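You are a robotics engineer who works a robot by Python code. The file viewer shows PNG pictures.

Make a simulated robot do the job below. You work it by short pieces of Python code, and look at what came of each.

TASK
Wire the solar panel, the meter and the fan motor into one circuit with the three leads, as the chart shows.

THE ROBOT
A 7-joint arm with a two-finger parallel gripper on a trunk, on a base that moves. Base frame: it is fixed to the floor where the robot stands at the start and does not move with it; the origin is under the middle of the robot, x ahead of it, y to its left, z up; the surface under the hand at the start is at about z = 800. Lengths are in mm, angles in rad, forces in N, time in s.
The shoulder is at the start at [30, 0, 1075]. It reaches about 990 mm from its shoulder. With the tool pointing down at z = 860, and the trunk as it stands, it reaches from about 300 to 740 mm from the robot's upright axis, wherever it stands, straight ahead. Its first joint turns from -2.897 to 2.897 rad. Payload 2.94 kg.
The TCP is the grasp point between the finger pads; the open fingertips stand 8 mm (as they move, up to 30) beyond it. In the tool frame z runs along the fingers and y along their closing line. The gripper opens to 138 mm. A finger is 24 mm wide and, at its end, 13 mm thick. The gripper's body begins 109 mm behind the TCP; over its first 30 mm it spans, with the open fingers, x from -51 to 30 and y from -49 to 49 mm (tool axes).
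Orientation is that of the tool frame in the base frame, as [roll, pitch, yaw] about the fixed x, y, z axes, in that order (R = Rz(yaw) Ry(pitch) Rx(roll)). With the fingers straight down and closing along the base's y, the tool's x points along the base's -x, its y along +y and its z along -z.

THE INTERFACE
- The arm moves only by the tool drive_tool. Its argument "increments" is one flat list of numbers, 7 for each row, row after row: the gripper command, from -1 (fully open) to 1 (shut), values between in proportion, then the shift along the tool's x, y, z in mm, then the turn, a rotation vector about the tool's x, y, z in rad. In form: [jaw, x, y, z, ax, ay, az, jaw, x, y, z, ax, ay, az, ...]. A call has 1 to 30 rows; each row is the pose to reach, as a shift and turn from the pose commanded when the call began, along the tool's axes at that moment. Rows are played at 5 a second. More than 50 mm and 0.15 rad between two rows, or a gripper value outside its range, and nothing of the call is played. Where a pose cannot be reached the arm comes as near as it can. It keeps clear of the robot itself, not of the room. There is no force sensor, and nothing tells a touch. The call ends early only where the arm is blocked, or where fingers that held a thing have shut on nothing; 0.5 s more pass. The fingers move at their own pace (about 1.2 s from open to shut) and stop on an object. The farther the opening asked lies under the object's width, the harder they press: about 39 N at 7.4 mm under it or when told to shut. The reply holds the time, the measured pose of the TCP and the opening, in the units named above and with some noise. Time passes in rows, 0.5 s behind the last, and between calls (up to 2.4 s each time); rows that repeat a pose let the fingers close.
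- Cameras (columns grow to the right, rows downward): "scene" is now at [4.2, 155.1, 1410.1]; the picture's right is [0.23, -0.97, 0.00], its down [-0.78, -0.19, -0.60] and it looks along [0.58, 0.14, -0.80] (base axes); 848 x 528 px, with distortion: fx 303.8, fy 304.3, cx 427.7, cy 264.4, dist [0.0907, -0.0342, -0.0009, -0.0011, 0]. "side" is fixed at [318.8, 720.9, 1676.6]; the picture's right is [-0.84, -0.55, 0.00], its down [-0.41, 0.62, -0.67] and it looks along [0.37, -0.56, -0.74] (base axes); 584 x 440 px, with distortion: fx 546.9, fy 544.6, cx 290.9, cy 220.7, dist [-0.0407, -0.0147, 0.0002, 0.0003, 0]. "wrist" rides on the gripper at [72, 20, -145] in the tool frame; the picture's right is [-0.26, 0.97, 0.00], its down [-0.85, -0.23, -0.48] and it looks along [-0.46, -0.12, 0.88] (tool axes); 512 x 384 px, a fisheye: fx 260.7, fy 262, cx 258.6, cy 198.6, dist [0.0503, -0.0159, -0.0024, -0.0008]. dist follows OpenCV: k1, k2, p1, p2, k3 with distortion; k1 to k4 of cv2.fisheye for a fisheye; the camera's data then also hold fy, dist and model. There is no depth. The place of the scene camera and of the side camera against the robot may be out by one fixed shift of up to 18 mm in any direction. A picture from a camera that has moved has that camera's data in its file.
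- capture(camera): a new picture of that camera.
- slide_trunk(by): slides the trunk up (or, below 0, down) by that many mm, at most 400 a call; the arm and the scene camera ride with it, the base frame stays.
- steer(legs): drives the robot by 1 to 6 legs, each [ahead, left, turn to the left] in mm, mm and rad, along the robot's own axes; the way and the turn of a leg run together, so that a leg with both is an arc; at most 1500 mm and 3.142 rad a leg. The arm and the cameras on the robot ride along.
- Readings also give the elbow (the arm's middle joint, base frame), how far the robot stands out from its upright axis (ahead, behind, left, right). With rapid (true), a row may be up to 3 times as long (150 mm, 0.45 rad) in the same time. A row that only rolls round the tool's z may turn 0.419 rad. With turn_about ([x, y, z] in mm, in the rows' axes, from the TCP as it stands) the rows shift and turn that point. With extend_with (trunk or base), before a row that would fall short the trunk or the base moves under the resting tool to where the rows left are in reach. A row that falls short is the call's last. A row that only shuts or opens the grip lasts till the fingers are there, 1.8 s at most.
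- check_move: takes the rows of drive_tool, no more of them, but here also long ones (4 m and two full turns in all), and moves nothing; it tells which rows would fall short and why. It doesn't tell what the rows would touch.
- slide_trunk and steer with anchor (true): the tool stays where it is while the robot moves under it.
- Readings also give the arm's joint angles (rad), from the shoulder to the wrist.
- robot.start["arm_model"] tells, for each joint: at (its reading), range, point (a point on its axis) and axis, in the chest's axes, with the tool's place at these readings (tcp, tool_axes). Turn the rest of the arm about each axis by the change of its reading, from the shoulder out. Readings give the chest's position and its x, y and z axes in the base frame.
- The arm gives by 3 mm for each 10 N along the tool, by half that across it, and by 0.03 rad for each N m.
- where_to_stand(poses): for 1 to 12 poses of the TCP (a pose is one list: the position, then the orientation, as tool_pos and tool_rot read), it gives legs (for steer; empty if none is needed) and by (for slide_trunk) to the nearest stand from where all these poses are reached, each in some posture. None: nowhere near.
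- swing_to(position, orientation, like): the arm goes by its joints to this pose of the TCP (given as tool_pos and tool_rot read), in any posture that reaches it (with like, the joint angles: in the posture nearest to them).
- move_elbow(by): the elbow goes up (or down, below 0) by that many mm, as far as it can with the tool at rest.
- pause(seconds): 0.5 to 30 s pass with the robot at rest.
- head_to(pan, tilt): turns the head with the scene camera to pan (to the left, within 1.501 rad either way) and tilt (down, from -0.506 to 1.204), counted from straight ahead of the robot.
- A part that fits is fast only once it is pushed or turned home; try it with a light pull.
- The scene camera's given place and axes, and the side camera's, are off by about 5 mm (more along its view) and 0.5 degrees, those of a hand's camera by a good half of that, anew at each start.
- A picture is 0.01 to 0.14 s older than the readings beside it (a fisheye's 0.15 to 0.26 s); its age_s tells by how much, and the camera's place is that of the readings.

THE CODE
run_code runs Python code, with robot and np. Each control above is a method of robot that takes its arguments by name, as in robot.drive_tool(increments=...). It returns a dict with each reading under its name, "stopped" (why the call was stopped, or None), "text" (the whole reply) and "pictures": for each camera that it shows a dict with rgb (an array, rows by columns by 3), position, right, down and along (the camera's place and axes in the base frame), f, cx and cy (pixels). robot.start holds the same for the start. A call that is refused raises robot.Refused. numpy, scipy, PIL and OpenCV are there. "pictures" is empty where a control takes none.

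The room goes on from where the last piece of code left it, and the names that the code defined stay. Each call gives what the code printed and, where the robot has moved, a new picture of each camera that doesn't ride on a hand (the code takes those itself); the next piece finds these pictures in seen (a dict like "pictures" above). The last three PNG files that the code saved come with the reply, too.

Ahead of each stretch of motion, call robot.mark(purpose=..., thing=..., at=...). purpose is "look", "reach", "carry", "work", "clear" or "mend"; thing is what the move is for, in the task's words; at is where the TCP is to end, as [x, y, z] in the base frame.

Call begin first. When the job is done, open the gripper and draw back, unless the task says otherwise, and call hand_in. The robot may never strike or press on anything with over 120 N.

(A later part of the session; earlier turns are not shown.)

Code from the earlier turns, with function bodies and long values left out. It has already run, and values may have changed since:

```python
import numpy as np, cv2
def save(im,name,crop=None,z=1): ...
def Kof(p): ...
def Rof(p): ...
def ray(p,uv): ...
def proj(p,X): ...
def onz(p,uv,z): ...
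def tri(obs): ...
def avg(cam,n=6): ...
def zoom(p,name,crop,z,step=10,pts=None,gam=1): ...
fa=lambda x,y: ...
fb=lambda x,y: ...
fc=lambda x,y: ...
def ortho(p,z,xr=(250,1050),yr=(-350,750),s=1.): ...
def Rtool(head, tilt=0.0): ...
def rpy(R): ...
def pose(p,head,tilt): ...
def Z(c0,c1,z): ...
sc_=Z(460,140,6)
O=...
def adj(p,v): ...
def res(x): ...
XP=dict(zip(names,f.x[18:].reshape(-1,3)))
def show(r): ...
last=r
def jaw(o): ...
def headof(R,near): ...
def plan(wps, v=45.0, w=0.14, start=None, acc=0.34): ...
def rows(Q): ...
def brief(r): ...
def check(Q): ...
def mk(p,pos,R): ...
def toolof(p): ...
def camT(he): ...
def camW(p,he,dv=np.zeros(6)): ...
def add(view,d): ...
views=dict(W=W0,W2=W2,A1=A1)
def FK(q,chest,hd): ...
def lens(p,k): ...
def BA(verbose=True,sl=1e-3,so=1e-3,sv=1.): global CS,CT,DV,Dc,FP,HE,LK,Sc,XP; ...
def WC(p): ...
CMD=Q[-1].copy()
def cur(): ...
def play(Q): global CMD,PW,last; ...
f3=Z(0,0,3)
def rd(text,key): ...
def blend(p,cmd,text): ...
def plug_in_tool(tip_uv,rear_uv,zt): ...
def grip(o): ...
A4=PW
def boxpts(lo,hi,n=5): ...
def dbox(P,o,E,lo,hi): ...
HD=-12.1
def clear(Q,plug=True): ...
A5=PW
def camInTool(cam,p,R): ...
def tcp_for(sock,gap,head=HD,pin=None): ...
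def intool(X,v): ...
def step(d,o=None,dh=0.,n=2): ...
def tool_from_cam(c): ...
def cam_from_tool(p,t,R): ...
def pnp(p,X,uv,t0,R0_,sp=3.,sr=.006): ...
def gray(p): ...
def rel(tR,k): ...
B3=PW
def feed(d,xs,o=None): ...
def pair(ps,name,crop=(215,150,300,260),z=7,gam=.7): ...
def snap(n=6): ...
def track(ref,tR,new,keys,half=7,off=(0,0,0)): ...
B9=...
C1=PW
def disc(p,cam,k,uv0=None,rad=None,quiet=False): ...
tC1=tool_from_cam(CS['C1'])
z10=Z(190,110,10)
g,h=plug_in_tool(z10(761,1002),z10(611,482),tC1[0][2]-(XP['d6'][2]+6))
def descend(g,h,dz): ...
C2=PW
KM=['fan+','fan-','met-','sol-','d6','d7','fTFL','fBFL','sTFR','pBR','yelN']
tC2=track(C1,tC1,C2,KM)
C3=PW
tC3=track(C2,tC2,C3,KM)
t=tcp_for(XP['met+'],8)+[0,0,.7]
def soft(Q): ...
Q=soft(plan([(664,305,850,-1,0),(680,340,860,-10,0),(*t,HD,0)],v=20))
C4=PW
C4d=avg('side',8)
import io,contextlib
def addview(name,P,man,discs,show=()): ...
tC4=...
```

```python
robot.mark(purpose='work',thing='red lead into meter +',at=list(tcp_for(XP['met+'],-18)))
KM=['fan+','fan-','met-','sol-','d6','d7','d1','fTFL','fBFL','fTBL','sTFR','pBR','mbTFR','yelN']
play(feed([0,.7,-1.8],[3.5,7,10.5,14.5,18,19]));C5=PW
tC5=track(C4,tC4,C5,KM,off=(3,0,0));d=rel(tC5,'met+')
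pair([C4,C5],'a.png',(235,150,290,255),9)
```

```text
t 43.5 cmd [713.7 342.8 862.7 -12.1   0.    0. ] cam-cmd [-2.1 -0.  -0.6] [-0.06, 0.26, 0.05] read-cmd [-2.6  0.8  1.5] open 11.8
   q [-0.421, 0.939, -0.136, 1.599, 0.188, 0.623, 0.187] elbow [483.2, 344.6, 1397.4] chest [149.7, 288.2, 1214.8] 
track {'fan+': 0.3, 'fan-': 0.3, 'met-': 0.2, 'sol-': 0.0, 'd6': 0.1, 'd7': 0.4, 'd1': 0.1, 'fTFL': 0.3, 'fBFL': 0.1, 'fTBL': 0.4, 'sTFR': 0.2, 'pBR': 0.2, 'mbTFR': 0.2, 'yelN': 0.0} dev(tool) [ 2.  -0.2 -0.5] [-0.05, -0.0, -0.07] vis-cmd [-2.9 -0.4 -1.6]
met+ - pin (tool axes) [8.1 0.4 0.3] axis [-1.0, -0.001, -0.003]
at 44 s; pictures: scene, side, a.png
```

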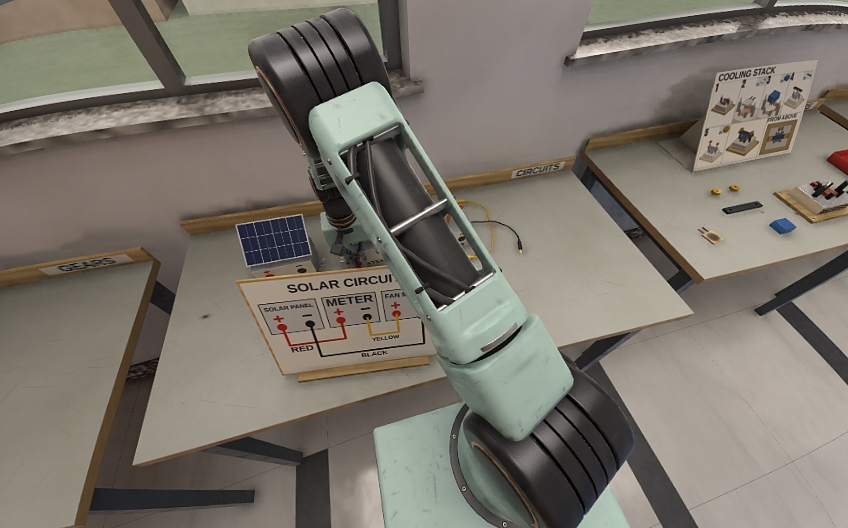

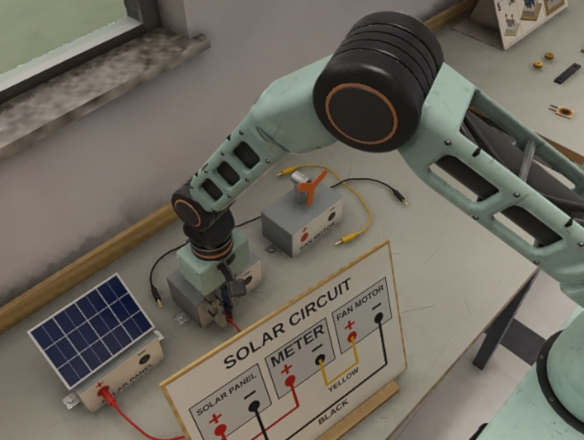

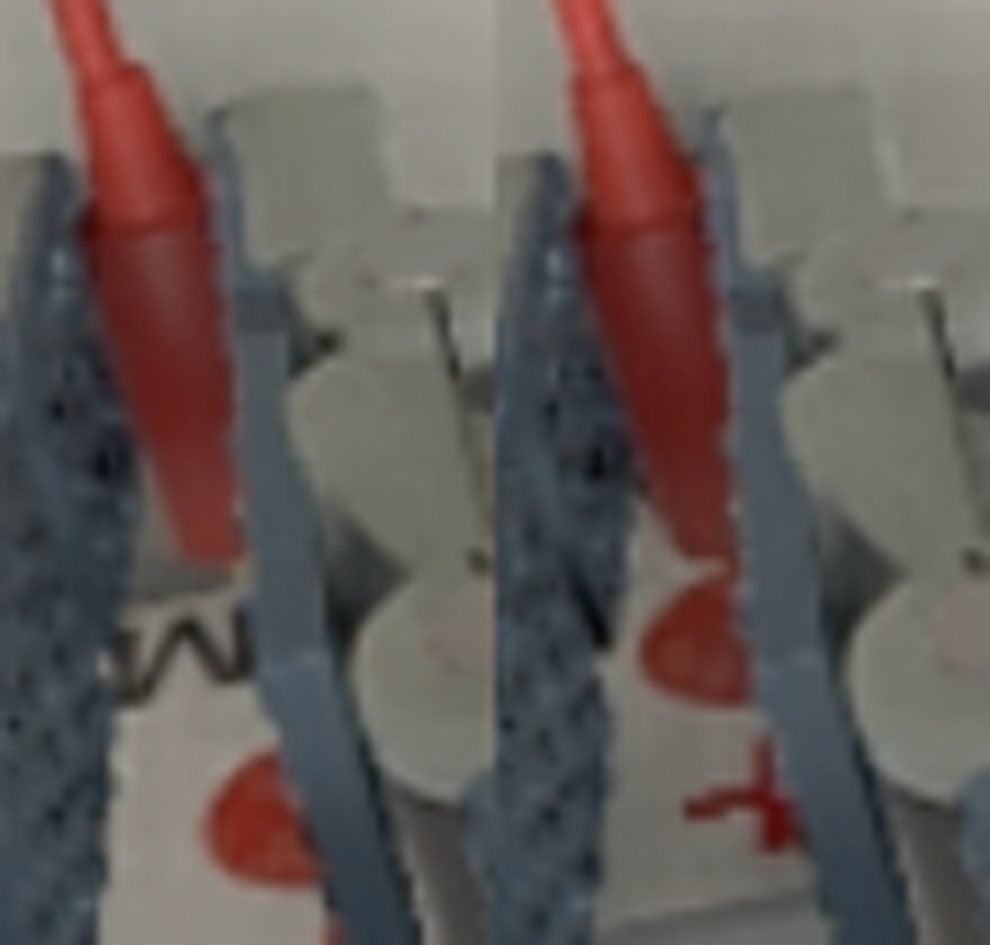

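```python
play(feed([0,.1,.1],[4.5,9,13,15.5,16]));C6=PW
tC6=track(C5,tC5,C6,KM,off=(5,0,0));d=rel(tC6,'met+')
if d[0]>17.3:
    back=26.2-d[0]+1.5
    play(feed([0,0,0.],[-back*.5,-back*.9,-back]));C7=PW
    tC7=track(C6,tC6,C7,KM,off=(-back,0,0));d=rel(tC7,'met+')
    pair([B9,C6,C7],'a.png',(235,150,290,255),9)
else: pair([B9,C6],'a.png',(235,150,290,255),9)
```

```text
t 44.8 cmd [729.3 339.5 862.6 -12.1   0.    0. ] cam-cmd [-7.9  0.  -0.9] [0.0, 0.88, -0.03] read-cmd [-7.6  1.   0.6] open 11.8
   q [-0.426, 0.967, -0.159, 1.541, 0.216, 0.67, 0.166] elbow [488.0, 346.8, 1393.1] chest [148.7, 287.6, 1215.7] 
track {'fan+': 0.1, 'fan-': 0.1, 'met-': 0.1, 'sol-': 0.1, 'd6': 0.2, 'd7': 0.1, 'd1': 0.1, 'fTFL': 0.2, 'fBFL': 0.2, 'fTBL': 0.4, 'sTFR': 0.1, 'pBR': 0.2, 'mbTFR': 0.2} dev(tool) [ 6.  -0.1 -0.4] [0.07, 0.42, 0.05] vis-cmd [-8.8  0.7 -1.2]
met+ - pin (tool axes) [18.   0.4  0.5] axis [-1.0, -0.0, -0.01]
t 45.6 cmd [719.8 341.6 862.6 -12.1   0.    0. ] cam-cmd [ 1.9 -1.4 -0.7] [0.06, 0.0, -0.03] read-cmd [ 1.5 -1.1  0.1] open 11.8
   q [-0.429, 0.953, -0.159, 1.569, 0.218, 0.637, 0.164] elbow [487.0, 344.4, 1398.7] chest [150.0, 287.8, 1214.4] 
track {'fan+': 0.1, 'fan-': 0.1, 'met-': 0.1, 'sol-': 0.0, 'd6': 0.1, 'd7': 0.2, 'd1': 0.1, 'fTFL': 0.0, 'fBFL': 0.2, 'fTBL': 0.3, 'sTFR': 0.1, 'pBR': 0.1, 'mbTFR': 0.3, 'yelN': 0.2} dev(tool) [-9.4 -0.1  0.6] [-0.13, -0.8, -0.05] vis-cmd [ 0.4 -1.3 -1.7]
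met+ - pin (tool axes) [18.1  0.4  0.3] axis [-1.0, -0.001, 0.004]
at 46 s; pictures: scene, side, a.png
```

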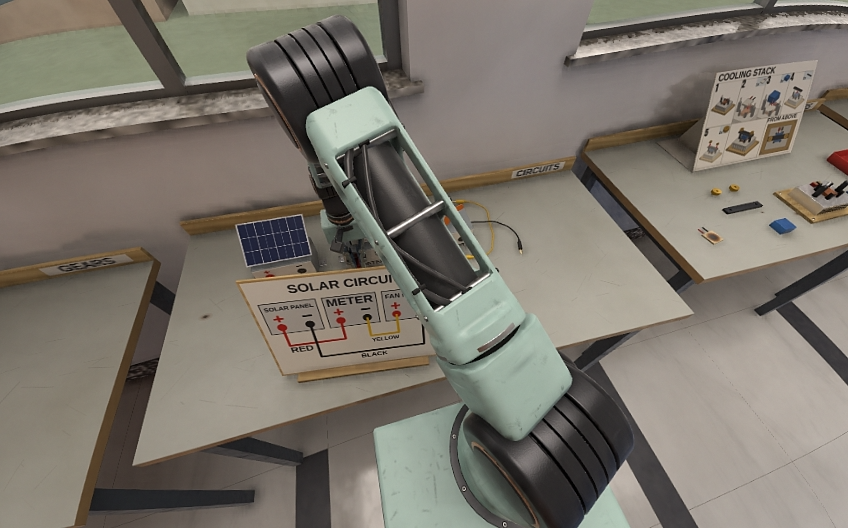

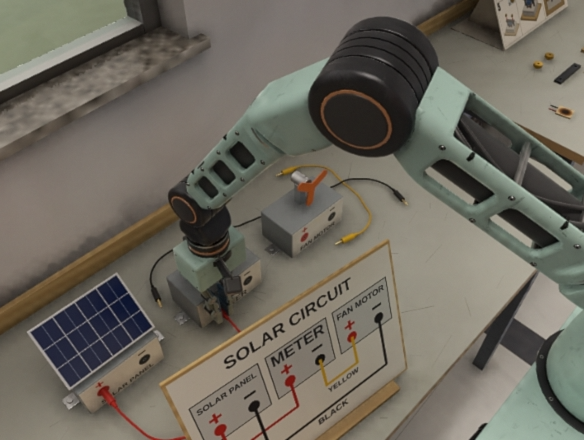

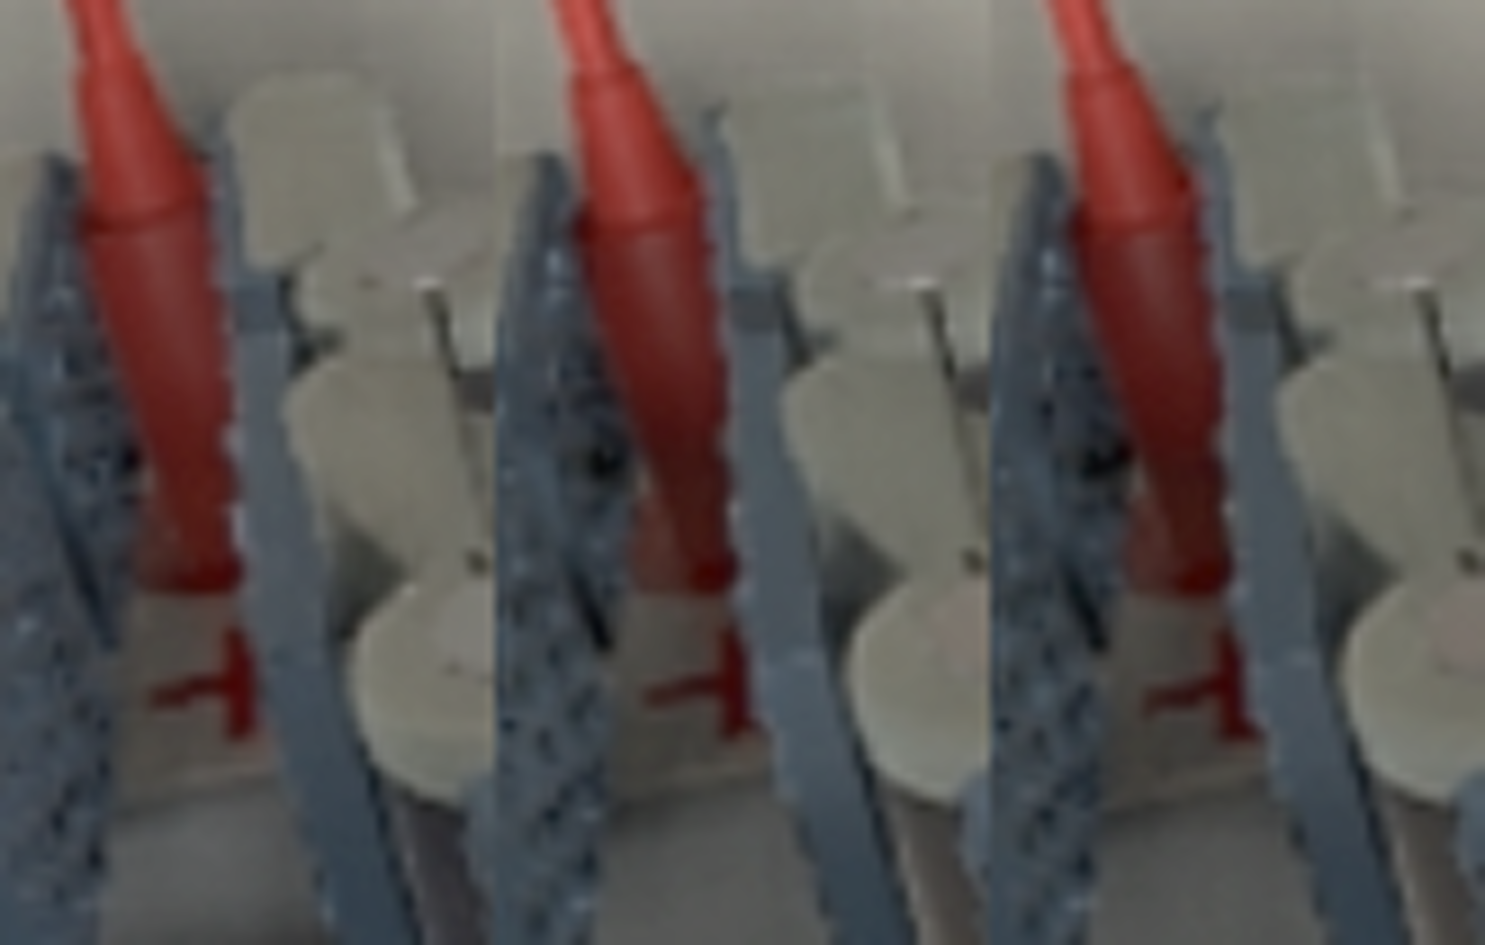

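```python
ZP=XP['d6'][2]+6
tp=onz(CS['A2'],f3(208,161),ZP);rr=onz(CS['A2'],f3(204,3),ZP);dd=(tp-rr)/np.linalg.norm(tp-rr);hb=np.degrees(np.arctan2(dd[1],dd[0]))-360;gb=tp-dd*37;print(tp,rr,hb,gb)
cA5=WC(A5);z7=Z(170,0,7)
P1=[onz(cA5,z7(*q),800) for q in[(1280,362),(1312,440),(1316,540),(1262,655),(1100,812),(960,915),(860,965),(680,1108)]]
P2=[onz(Sc,sc_(*q),800) for q in[(512,340),(620,385),(720,420),(790,485),(820,555),(808,598)]]
PB=np.array(P1+P2);print(PB,np.linalg.norm(np.diff(PB,axis=0),axis=1).sum())
PY=np.array([onz(Sc,sc_(*q),800) for q in[(418,534),(490,562),(570,556),(655,485),(700,410),(742,355),(715,297),(640,243)]]);print(PY,np.linalg.norm(np.diff(PY,axis=0),axis=1).sum())
q=CMD.copy();q[4]=34
Q=plan([(714,341,893,-14,34),(650,200,930,-70,34),(612,30,920,-145,34),(gb[0],gb[1]+12,868,hb+6,34),(gb[0],gb[1],850,hb,34)],v=40,start=q);clear(Q,False);check(Q)
```

```text
[ 568.6 -114.3  803.8] [ 606.4 -135.9  803.8] -209.66100014622415 [ 600.7 -132.6  803.8]
[[ 886.3  351.2  800. ]
 [ 904.9  334.2  800. ]
 [ 918.6  307.3  800. ]
 [ 917.8  268.1  800. ]
 [ 891.2  203.4  800. ]
 [ 863.9  157.1  800. ]
 [ 841.1  131.   800. ]
 [ 805.6   67.3  800. ]
 [ 762.   -22.9  800. ]
 [ 740.3  -71.4  800. ]
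 [ 725.6 -114.3  800. ]
 [ 689.1 -141.4  800. ]
 [ 648.2 -150.5  800. ]
 [ 621.6 -143.7  800. ]] 639.3487808239208
[[ 624.4   15.   800. ]
 [ 614.2  -15.5  800. ]
 [ 625.1  -48.6  800. ]
 [ 676.9  -84.9  800. ]
 [ 730.5 -105.9  800. ]
 [ 772.9 -126.1  800. ]
 [ 813.  -116.   800. ]
 [ 847.6  -82.6  800. ]] 324.29307873680483
clear {'chart': 55, 'fan': 35, 'met': 11, 'sol': 69}
28 every row is in reach
at 46 s; pictures: scene, side
```

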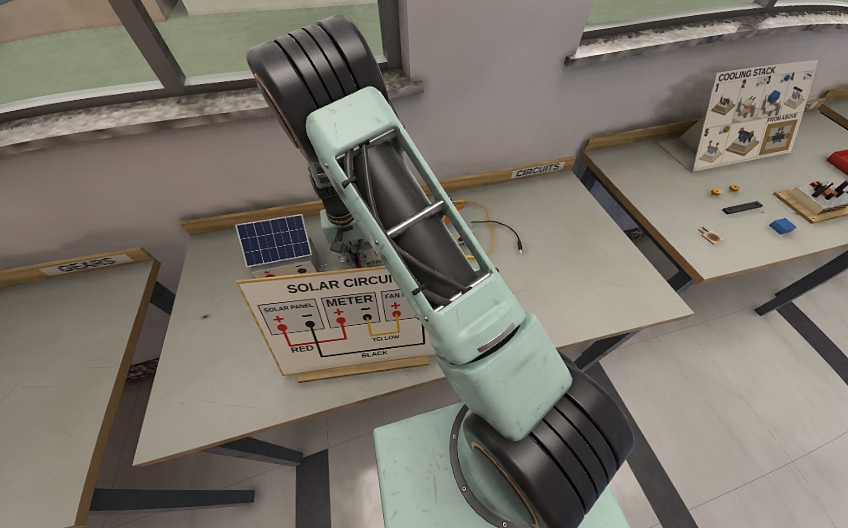

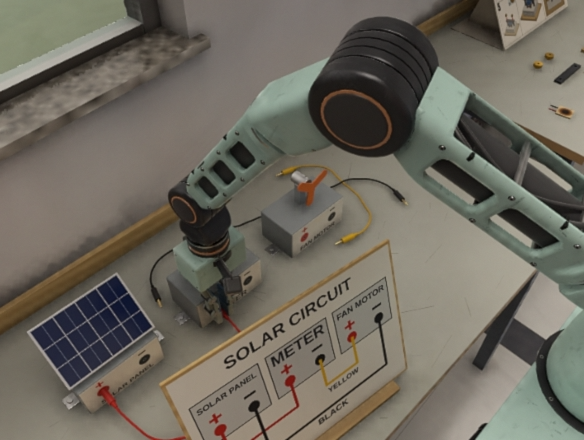

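```python
print(Q[:4])
robot.mark(purpose='clear',thing='red lead',at=[714,341,893])
grip(34)
robot.mark(purpose='reach',thing='black lead',at=[601,-133,827])
play(soft(Q));E1=PW;E1['text']=last['text']
ks=['fan+','fan-','met-','blkN','yelN','fTFR','s2','s3','s4','s5','kg','kh','ki','kj','kk','kl','kt','ku','km','kn','ka','kb']
uv=proj(WC(E1),[XP[k] for k in ks]);print({k:((u+.5)*3).round().tolist() for k,u in zip(ks,uv)})
zoom(E1,'a.png',(0,0,512,384),3,20)
zoom(E1,'b.png',(190,110,330,230),10,gam=.7)
```

```text
[[718.  341.5 875.6 -12.5  34.    0. ]
 [710.5 338.9 898.5 -15.7  34.    0. ]
 [698.7 321.4 910.3 -23.4  34.    0. ]
 [688.8 301.4 917.  -31.2  34.    0. ]]
t 46.4 cmd [719.8 341.6 862.6 -12.1  34.    0. ] cam-cmd [-0.3 -0.1 -0.1] [0.06, 0.03, 0.09] read-cmd [ 0.1  0.8 -1.4] open 34.4
   q [-0.429, 0.951, -0.159, 1.573, 0.218, 0.635, 0.164] elbow [484.7, 341.6, 1395.2] chest [149.7, 287.9, 1214.5] 
t 52.5 cmd [ 600.7 -132.6  850.  -209.7   34.     0. ] cam-cmd [-2.1 -0.6 -1.5] [0.15, 0.14, -0.22] read-cmd [ 0.8 -0.3 -1. ] open 34.4
   q [0.103, 1.255, -0.813, 1.339, 0.99, 0.976, 2.325] elbow [503.1, 150.8, 1301.8] chest [149.5, 287.3, 1213.7] 
{'fan+': [112.0, 840.0], 'fan-': [196.0, 761.0], 'met-': [29.0, 922.0], 'blkN': [798.0, 631.0], 'yelN': [284.0, 804.0], 'fTFR': [175.0, 797.0], 's2': [742.0, 959.0], 's3': [882.0, 897.0], 's4': [617.0, 899.0], 's5': [457.0, 867.0], 'kg': [987.0, 614.0], 'kh': [957.0, 667.0], 'ki': [859.0, 665.0], 'kj': [754.0, 749.0], 'kk': [1051.0, 715.0], 'kl': [995.0, 768.0], 'kt': [592.0, 703.0], 'ku': [566.0, 745.0], 'km': [1384.0, 622.0], 'kn': [1340.0, 659.0], 'ka': [1403.0, 672.0], 'kb': [1489.0, 668.0]}
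at 53 s; pictures: scene, side, a.png, b.png
```

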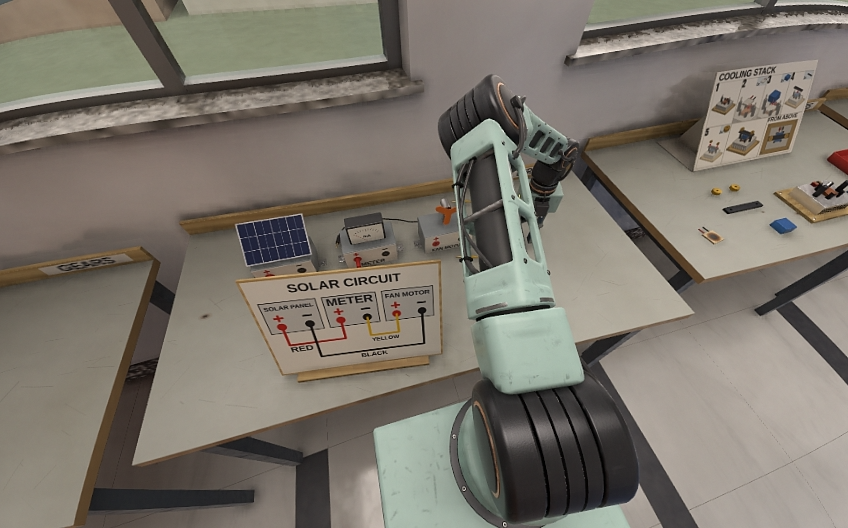

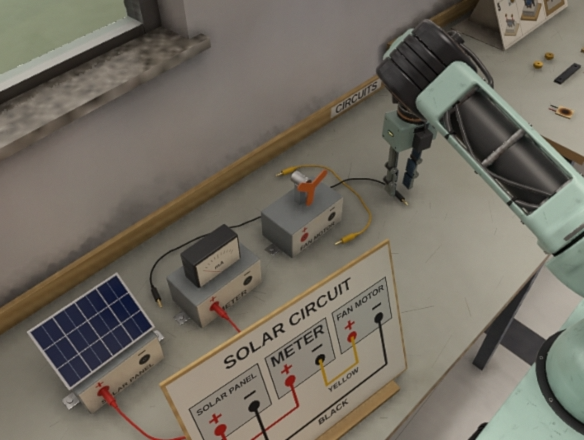

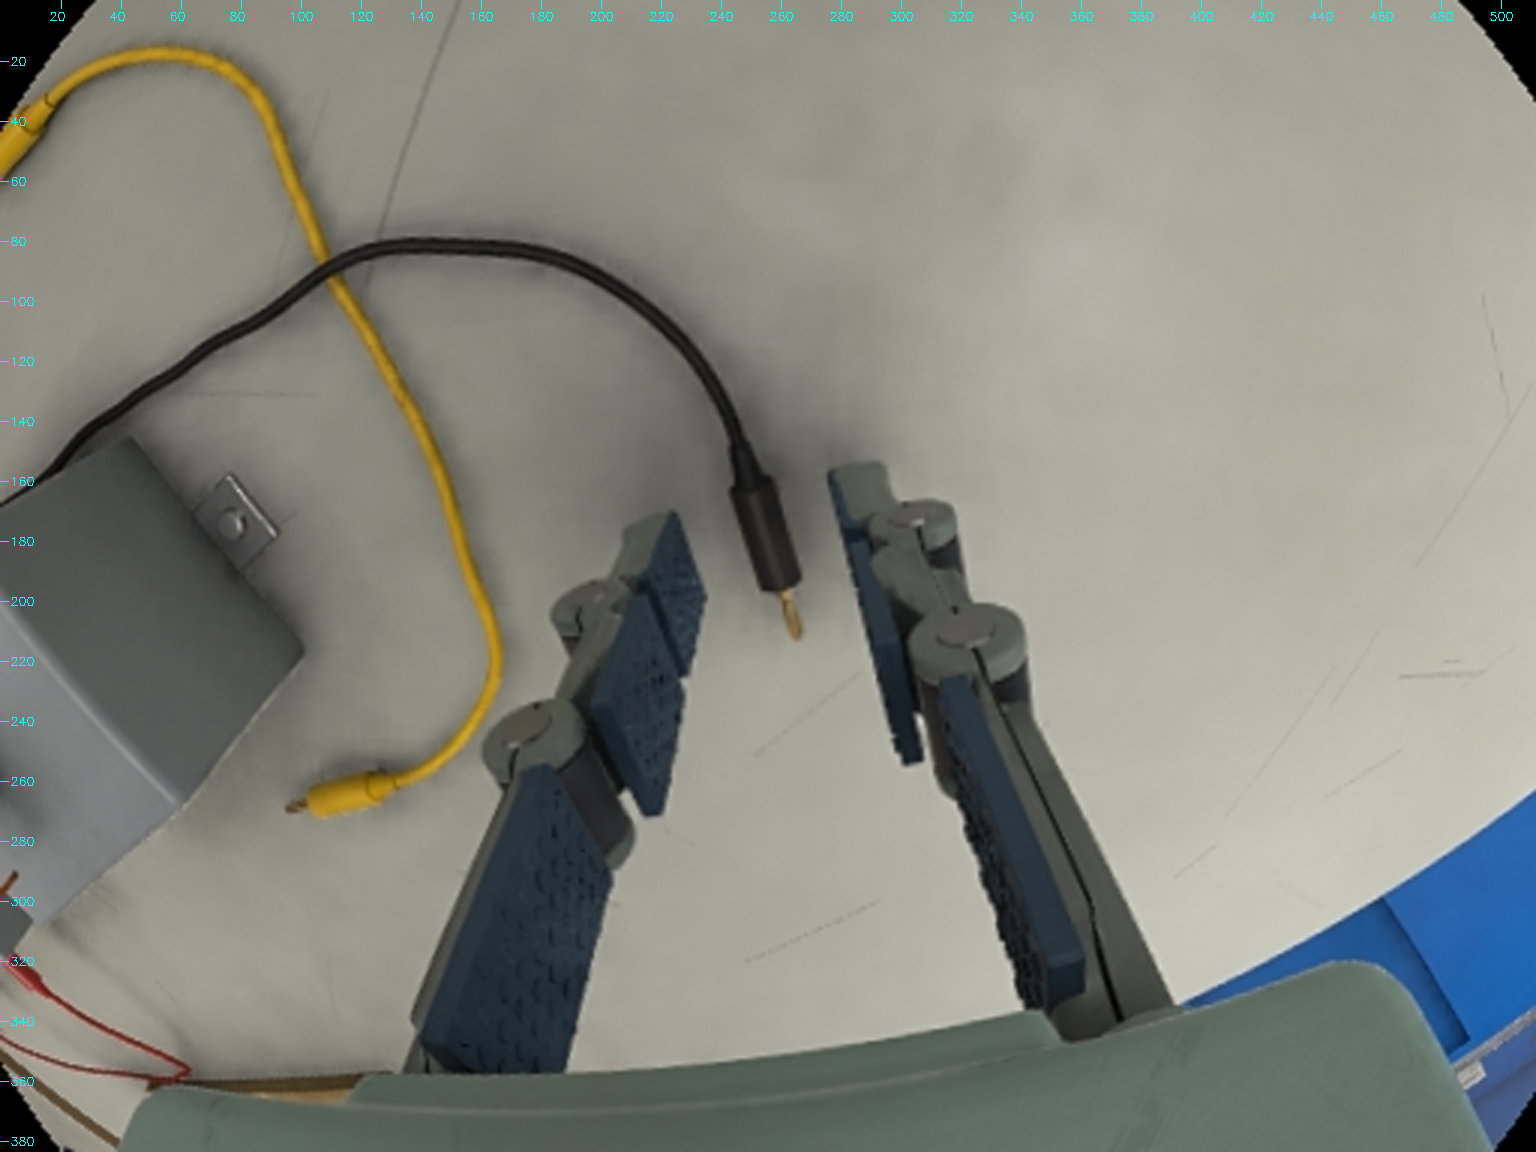

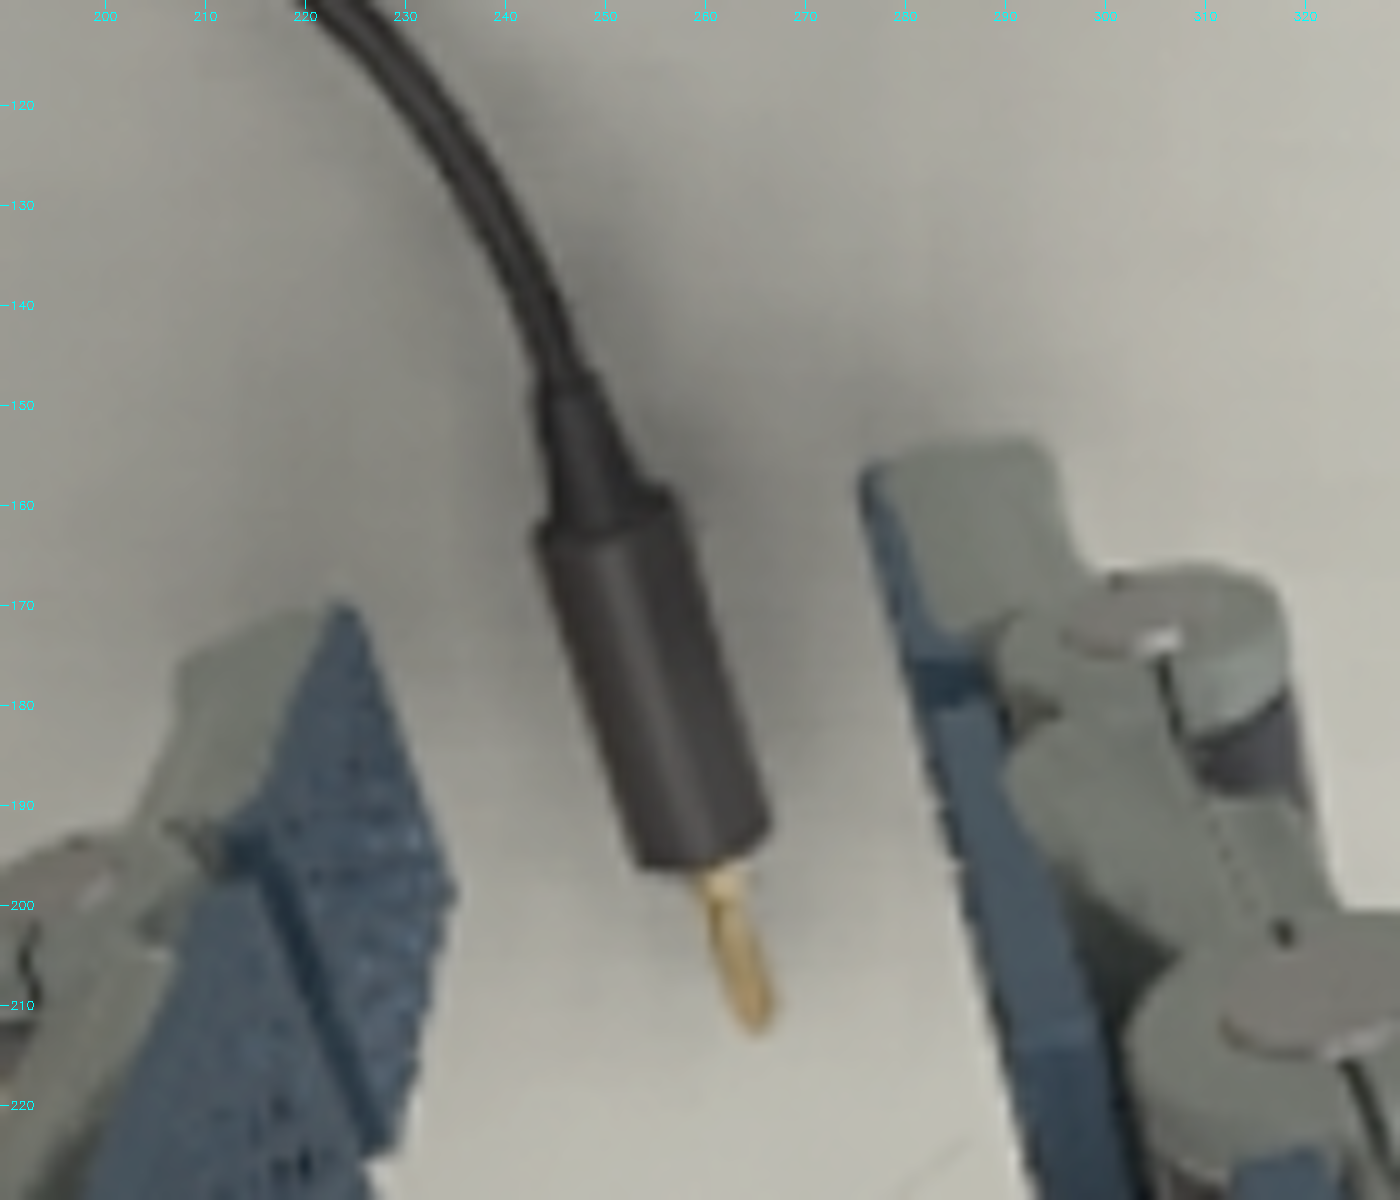

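```python
tE1=addview('E1',E1,{'blkN':(799,642),'yelN':(285,809),'fTFR':(178,806),'s2':(744,963),'s3':(883,900),'kj':(753,756),'km':(1382,630),'kn':(1338,665),'ka':(1399,677),'kb':(1486,672),'kp':(1510,420),'kf':(1416,566)},[])
zt=tE1[0][2]-(XP['d6'][2]+6)
g,h=plug_in_tool(z10(762,1040),z10(604,516),zt)
play(descend(g,h,zt-23.5));E2=PW
grip(0);E3=PW
KE=['yelN','fTFR','s3','kj','ka','kb','kp','s2']
tE3=track(E1,tE1,E3,KE);print('axis below',tE3[0][2]-(XP['d6'][2]+6))
pair([C2,E2],'a.png',(235,150,290,235),12)
pair([C3,E3],'b.png',(235,150,290,235),12)
```

```text
res {'fTFR': 0.1, 'yelN': 0.3, 'blkN': 0.5, 's2': 0.2, 's3': 0.4, 'ka': 0.2, 'kb': 0.2, 'kf': 0.5, 'kj': 0.3, 'km': 0.4, 'kn': 0.2, 'kp': 0.4}
HE [-2.47, 1.37, 8.36] vis-cmd [-0.  -1.4 -1.4] table 798.4
tool tip [-38.8  -1.2  44.2] rear [ 7.6 -1.5 44.2] L 46.4 grasp [ 599.9 -130.5  805.8] head -209.3
t 53.6 cmd [ 599.9 -130.5  829.3 -209.3   26.     0. ] cam-cmd [-0.2  0.9 -0.2] [0.12, 0.09, 0.04] read-cmd [-1.8  1.6  0.8] open 26.5
   q [0.11, 1.281, -0.791, 1.337, 1.004, 0.942, 2.307] elbow [503.9, 147.1, 1295.7] chest [149.5, 287.5, 1213.7] 
t 54.3 cmd [ 599.9 -130.5  829.3 -209.3    0.     0. ] cam-cmd [-0.3  0.9 -0.2] [0.11, 0.09, 0.04] read-cmd [-1.8  1.6  0.7] open 12.3
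   q [0.108, 1.281, -0.791, 1.339, 1.004, 0.942, 2.307] elbow [503.9, 147.1, 1295.7] chest [149.6, 287.4, 1213.6] 
track {'yelN': 0.1, 'fTFR': 0.1, 's3': 0.3, 'ka': 0.0, 's2': 1.3} dev(tool) [ 0.  -1.4  0.1] [-0.15, 0.14, -0.18] vis-cmd [ 0.6 -0.2 -1.5]
axis below 23.432527608843657
at 54 s; pictures: scene, side, a.png, b.png
```

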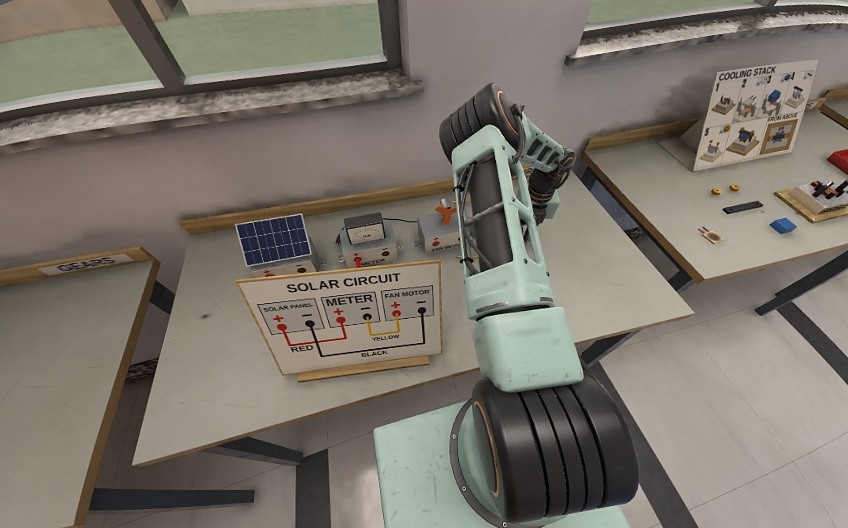

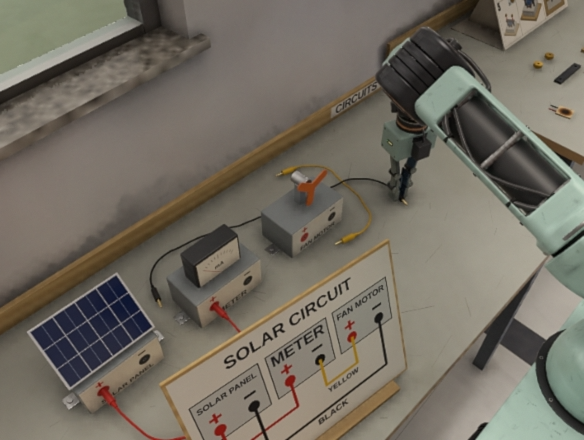

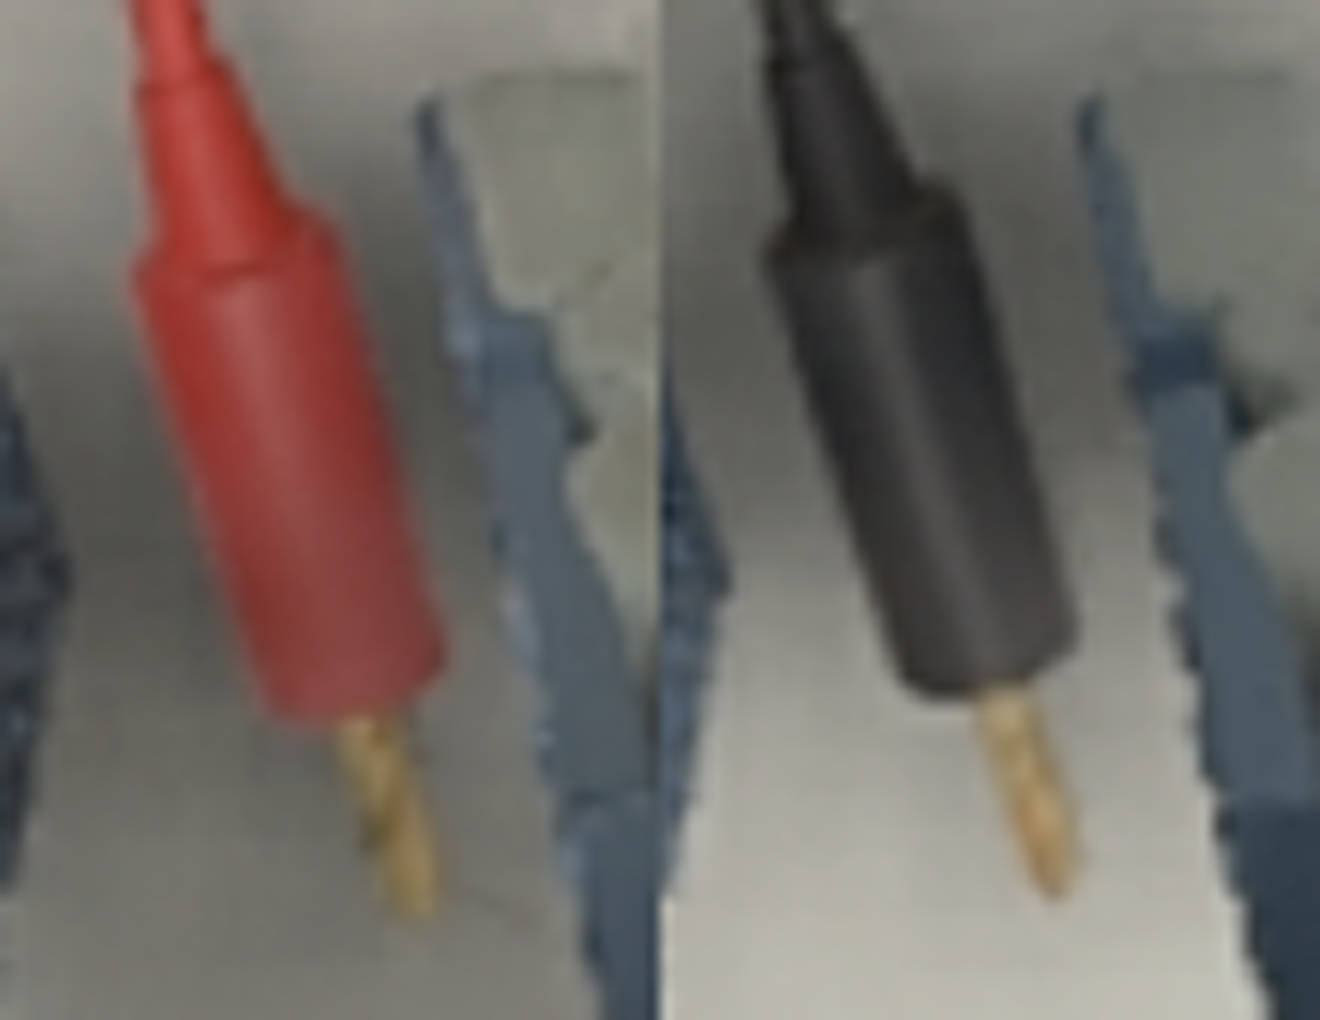

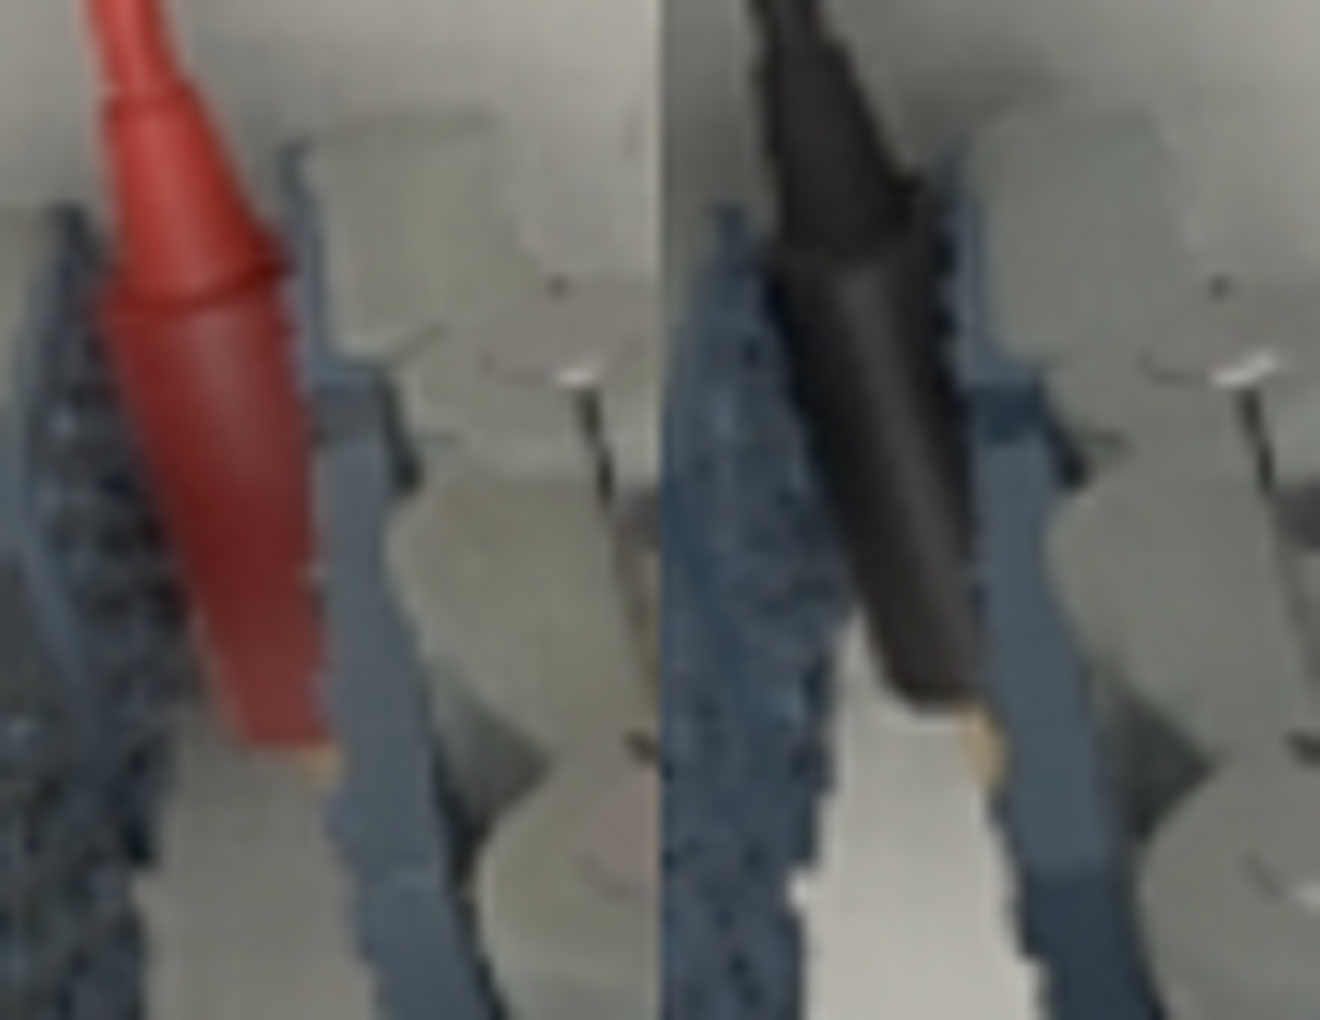

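```python
PIN=np.array([-35.7,.1,22.9])
robot.mark(purpose='carry',thing='black lead',at=list(tcp_for(XP['sol-'],8)))
Q=plan([(590,-155,865,-200,0),(520,-265,930,-165,0),(420,-325,1050,-145,0),(392,-315,1150,-140,0)],v=30);check(Q)
play(Q);E4=PW
save(E4['rgb'],'a.png',None,2)
zoom(avg('side'),'b.png',(200,120,440,300),6)
```

```text
18 every row is in reach
t 58.3 cmd [ 392. -315. 1150. -140.    0.    0.] cam-cmd [-1.6 -0.3 -1.2] [-0.12, 0.05, -0.29] read-cmd [0.5 2.  0.5] open 12.3
   q [0.677, 0.902, -0.806, 0.93, 0.602, 1.503, 0.942] elbow [346.1, 35.0, 1416.2] chest [149.6, 287.5, 1213.5]
at 59 s; pictures: scene, side, a.png, b.png
```

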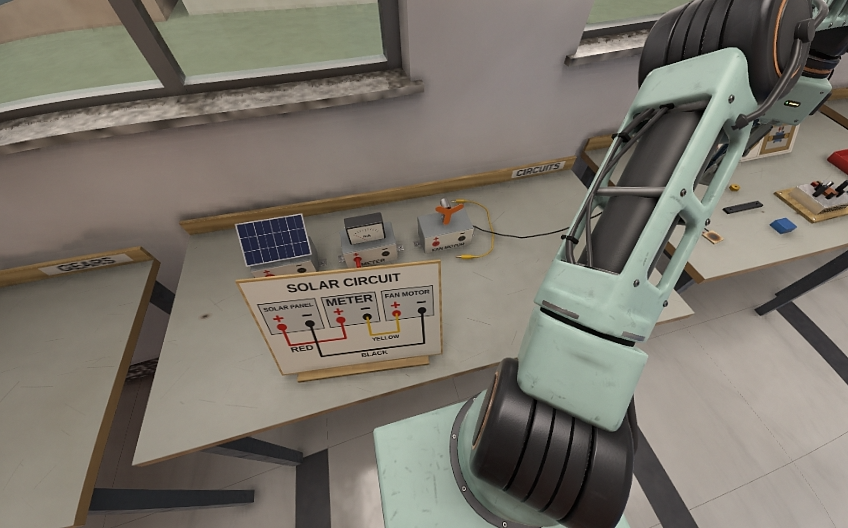

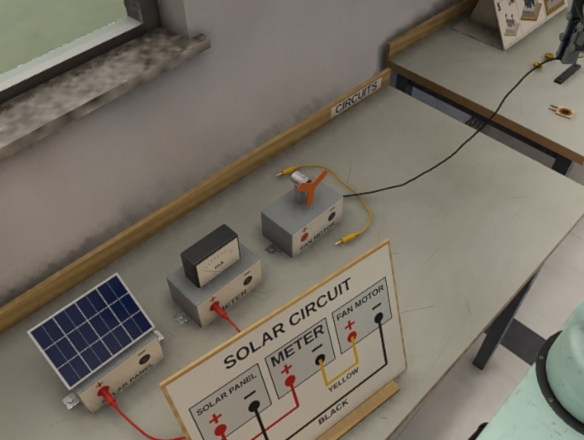

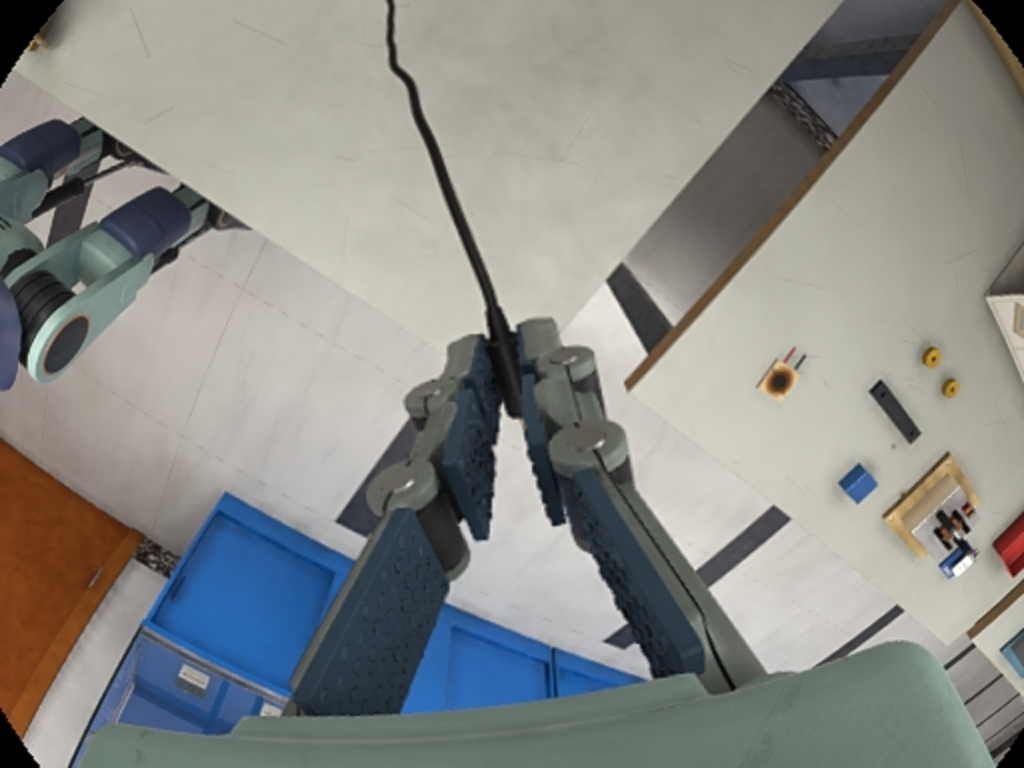

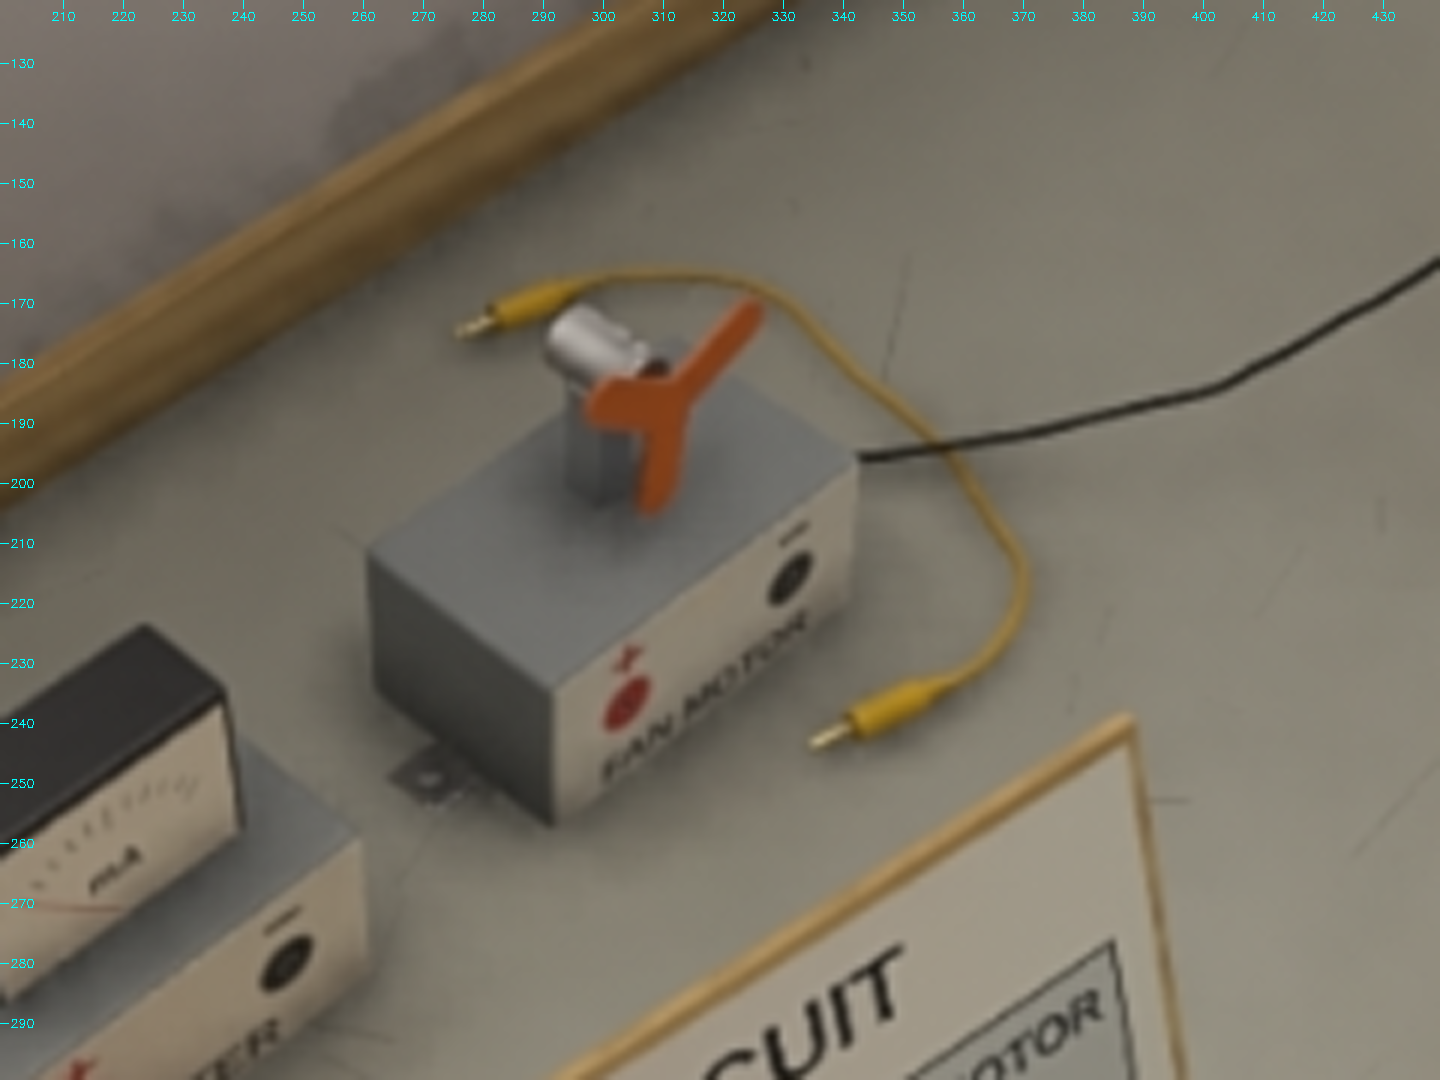

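```python
Q=plan([(372,-290,1290,-135,0,5),(395,-230,1410,-118,0,14),(470,-140,1470,-88,0,20),(555,-65,1470,-58,0,20)],v=26);check(Q)
play(Q);E5=PW
save(E5['rgb'],'a.png',None,2)
E5d=avg('side',1);zoom(E5d,'b.png',(260,120,500,320),5)
pair([E3,E5],'c.png',(235,150,290,235),8)
```

```text
23 every row is in reach
t 64.3 cmd [ 555.  -65. 1470.  -58.    0.   20.] cam-cmd [ 0.5  0.7 -0. ] [0.07, 0.2, -0.1] read-cmd [0.  1.8 1.6] open 12.3
   q [-0.023, 0.279, -0.749, 0.935, 0.141, 1.651, 0.169] elbow [296.7, 235.5, 1554.4] chest [149.8, 288.7, 1213.7]
at 65 s; pictures: scene, side, a.png, b.png, c.png
```

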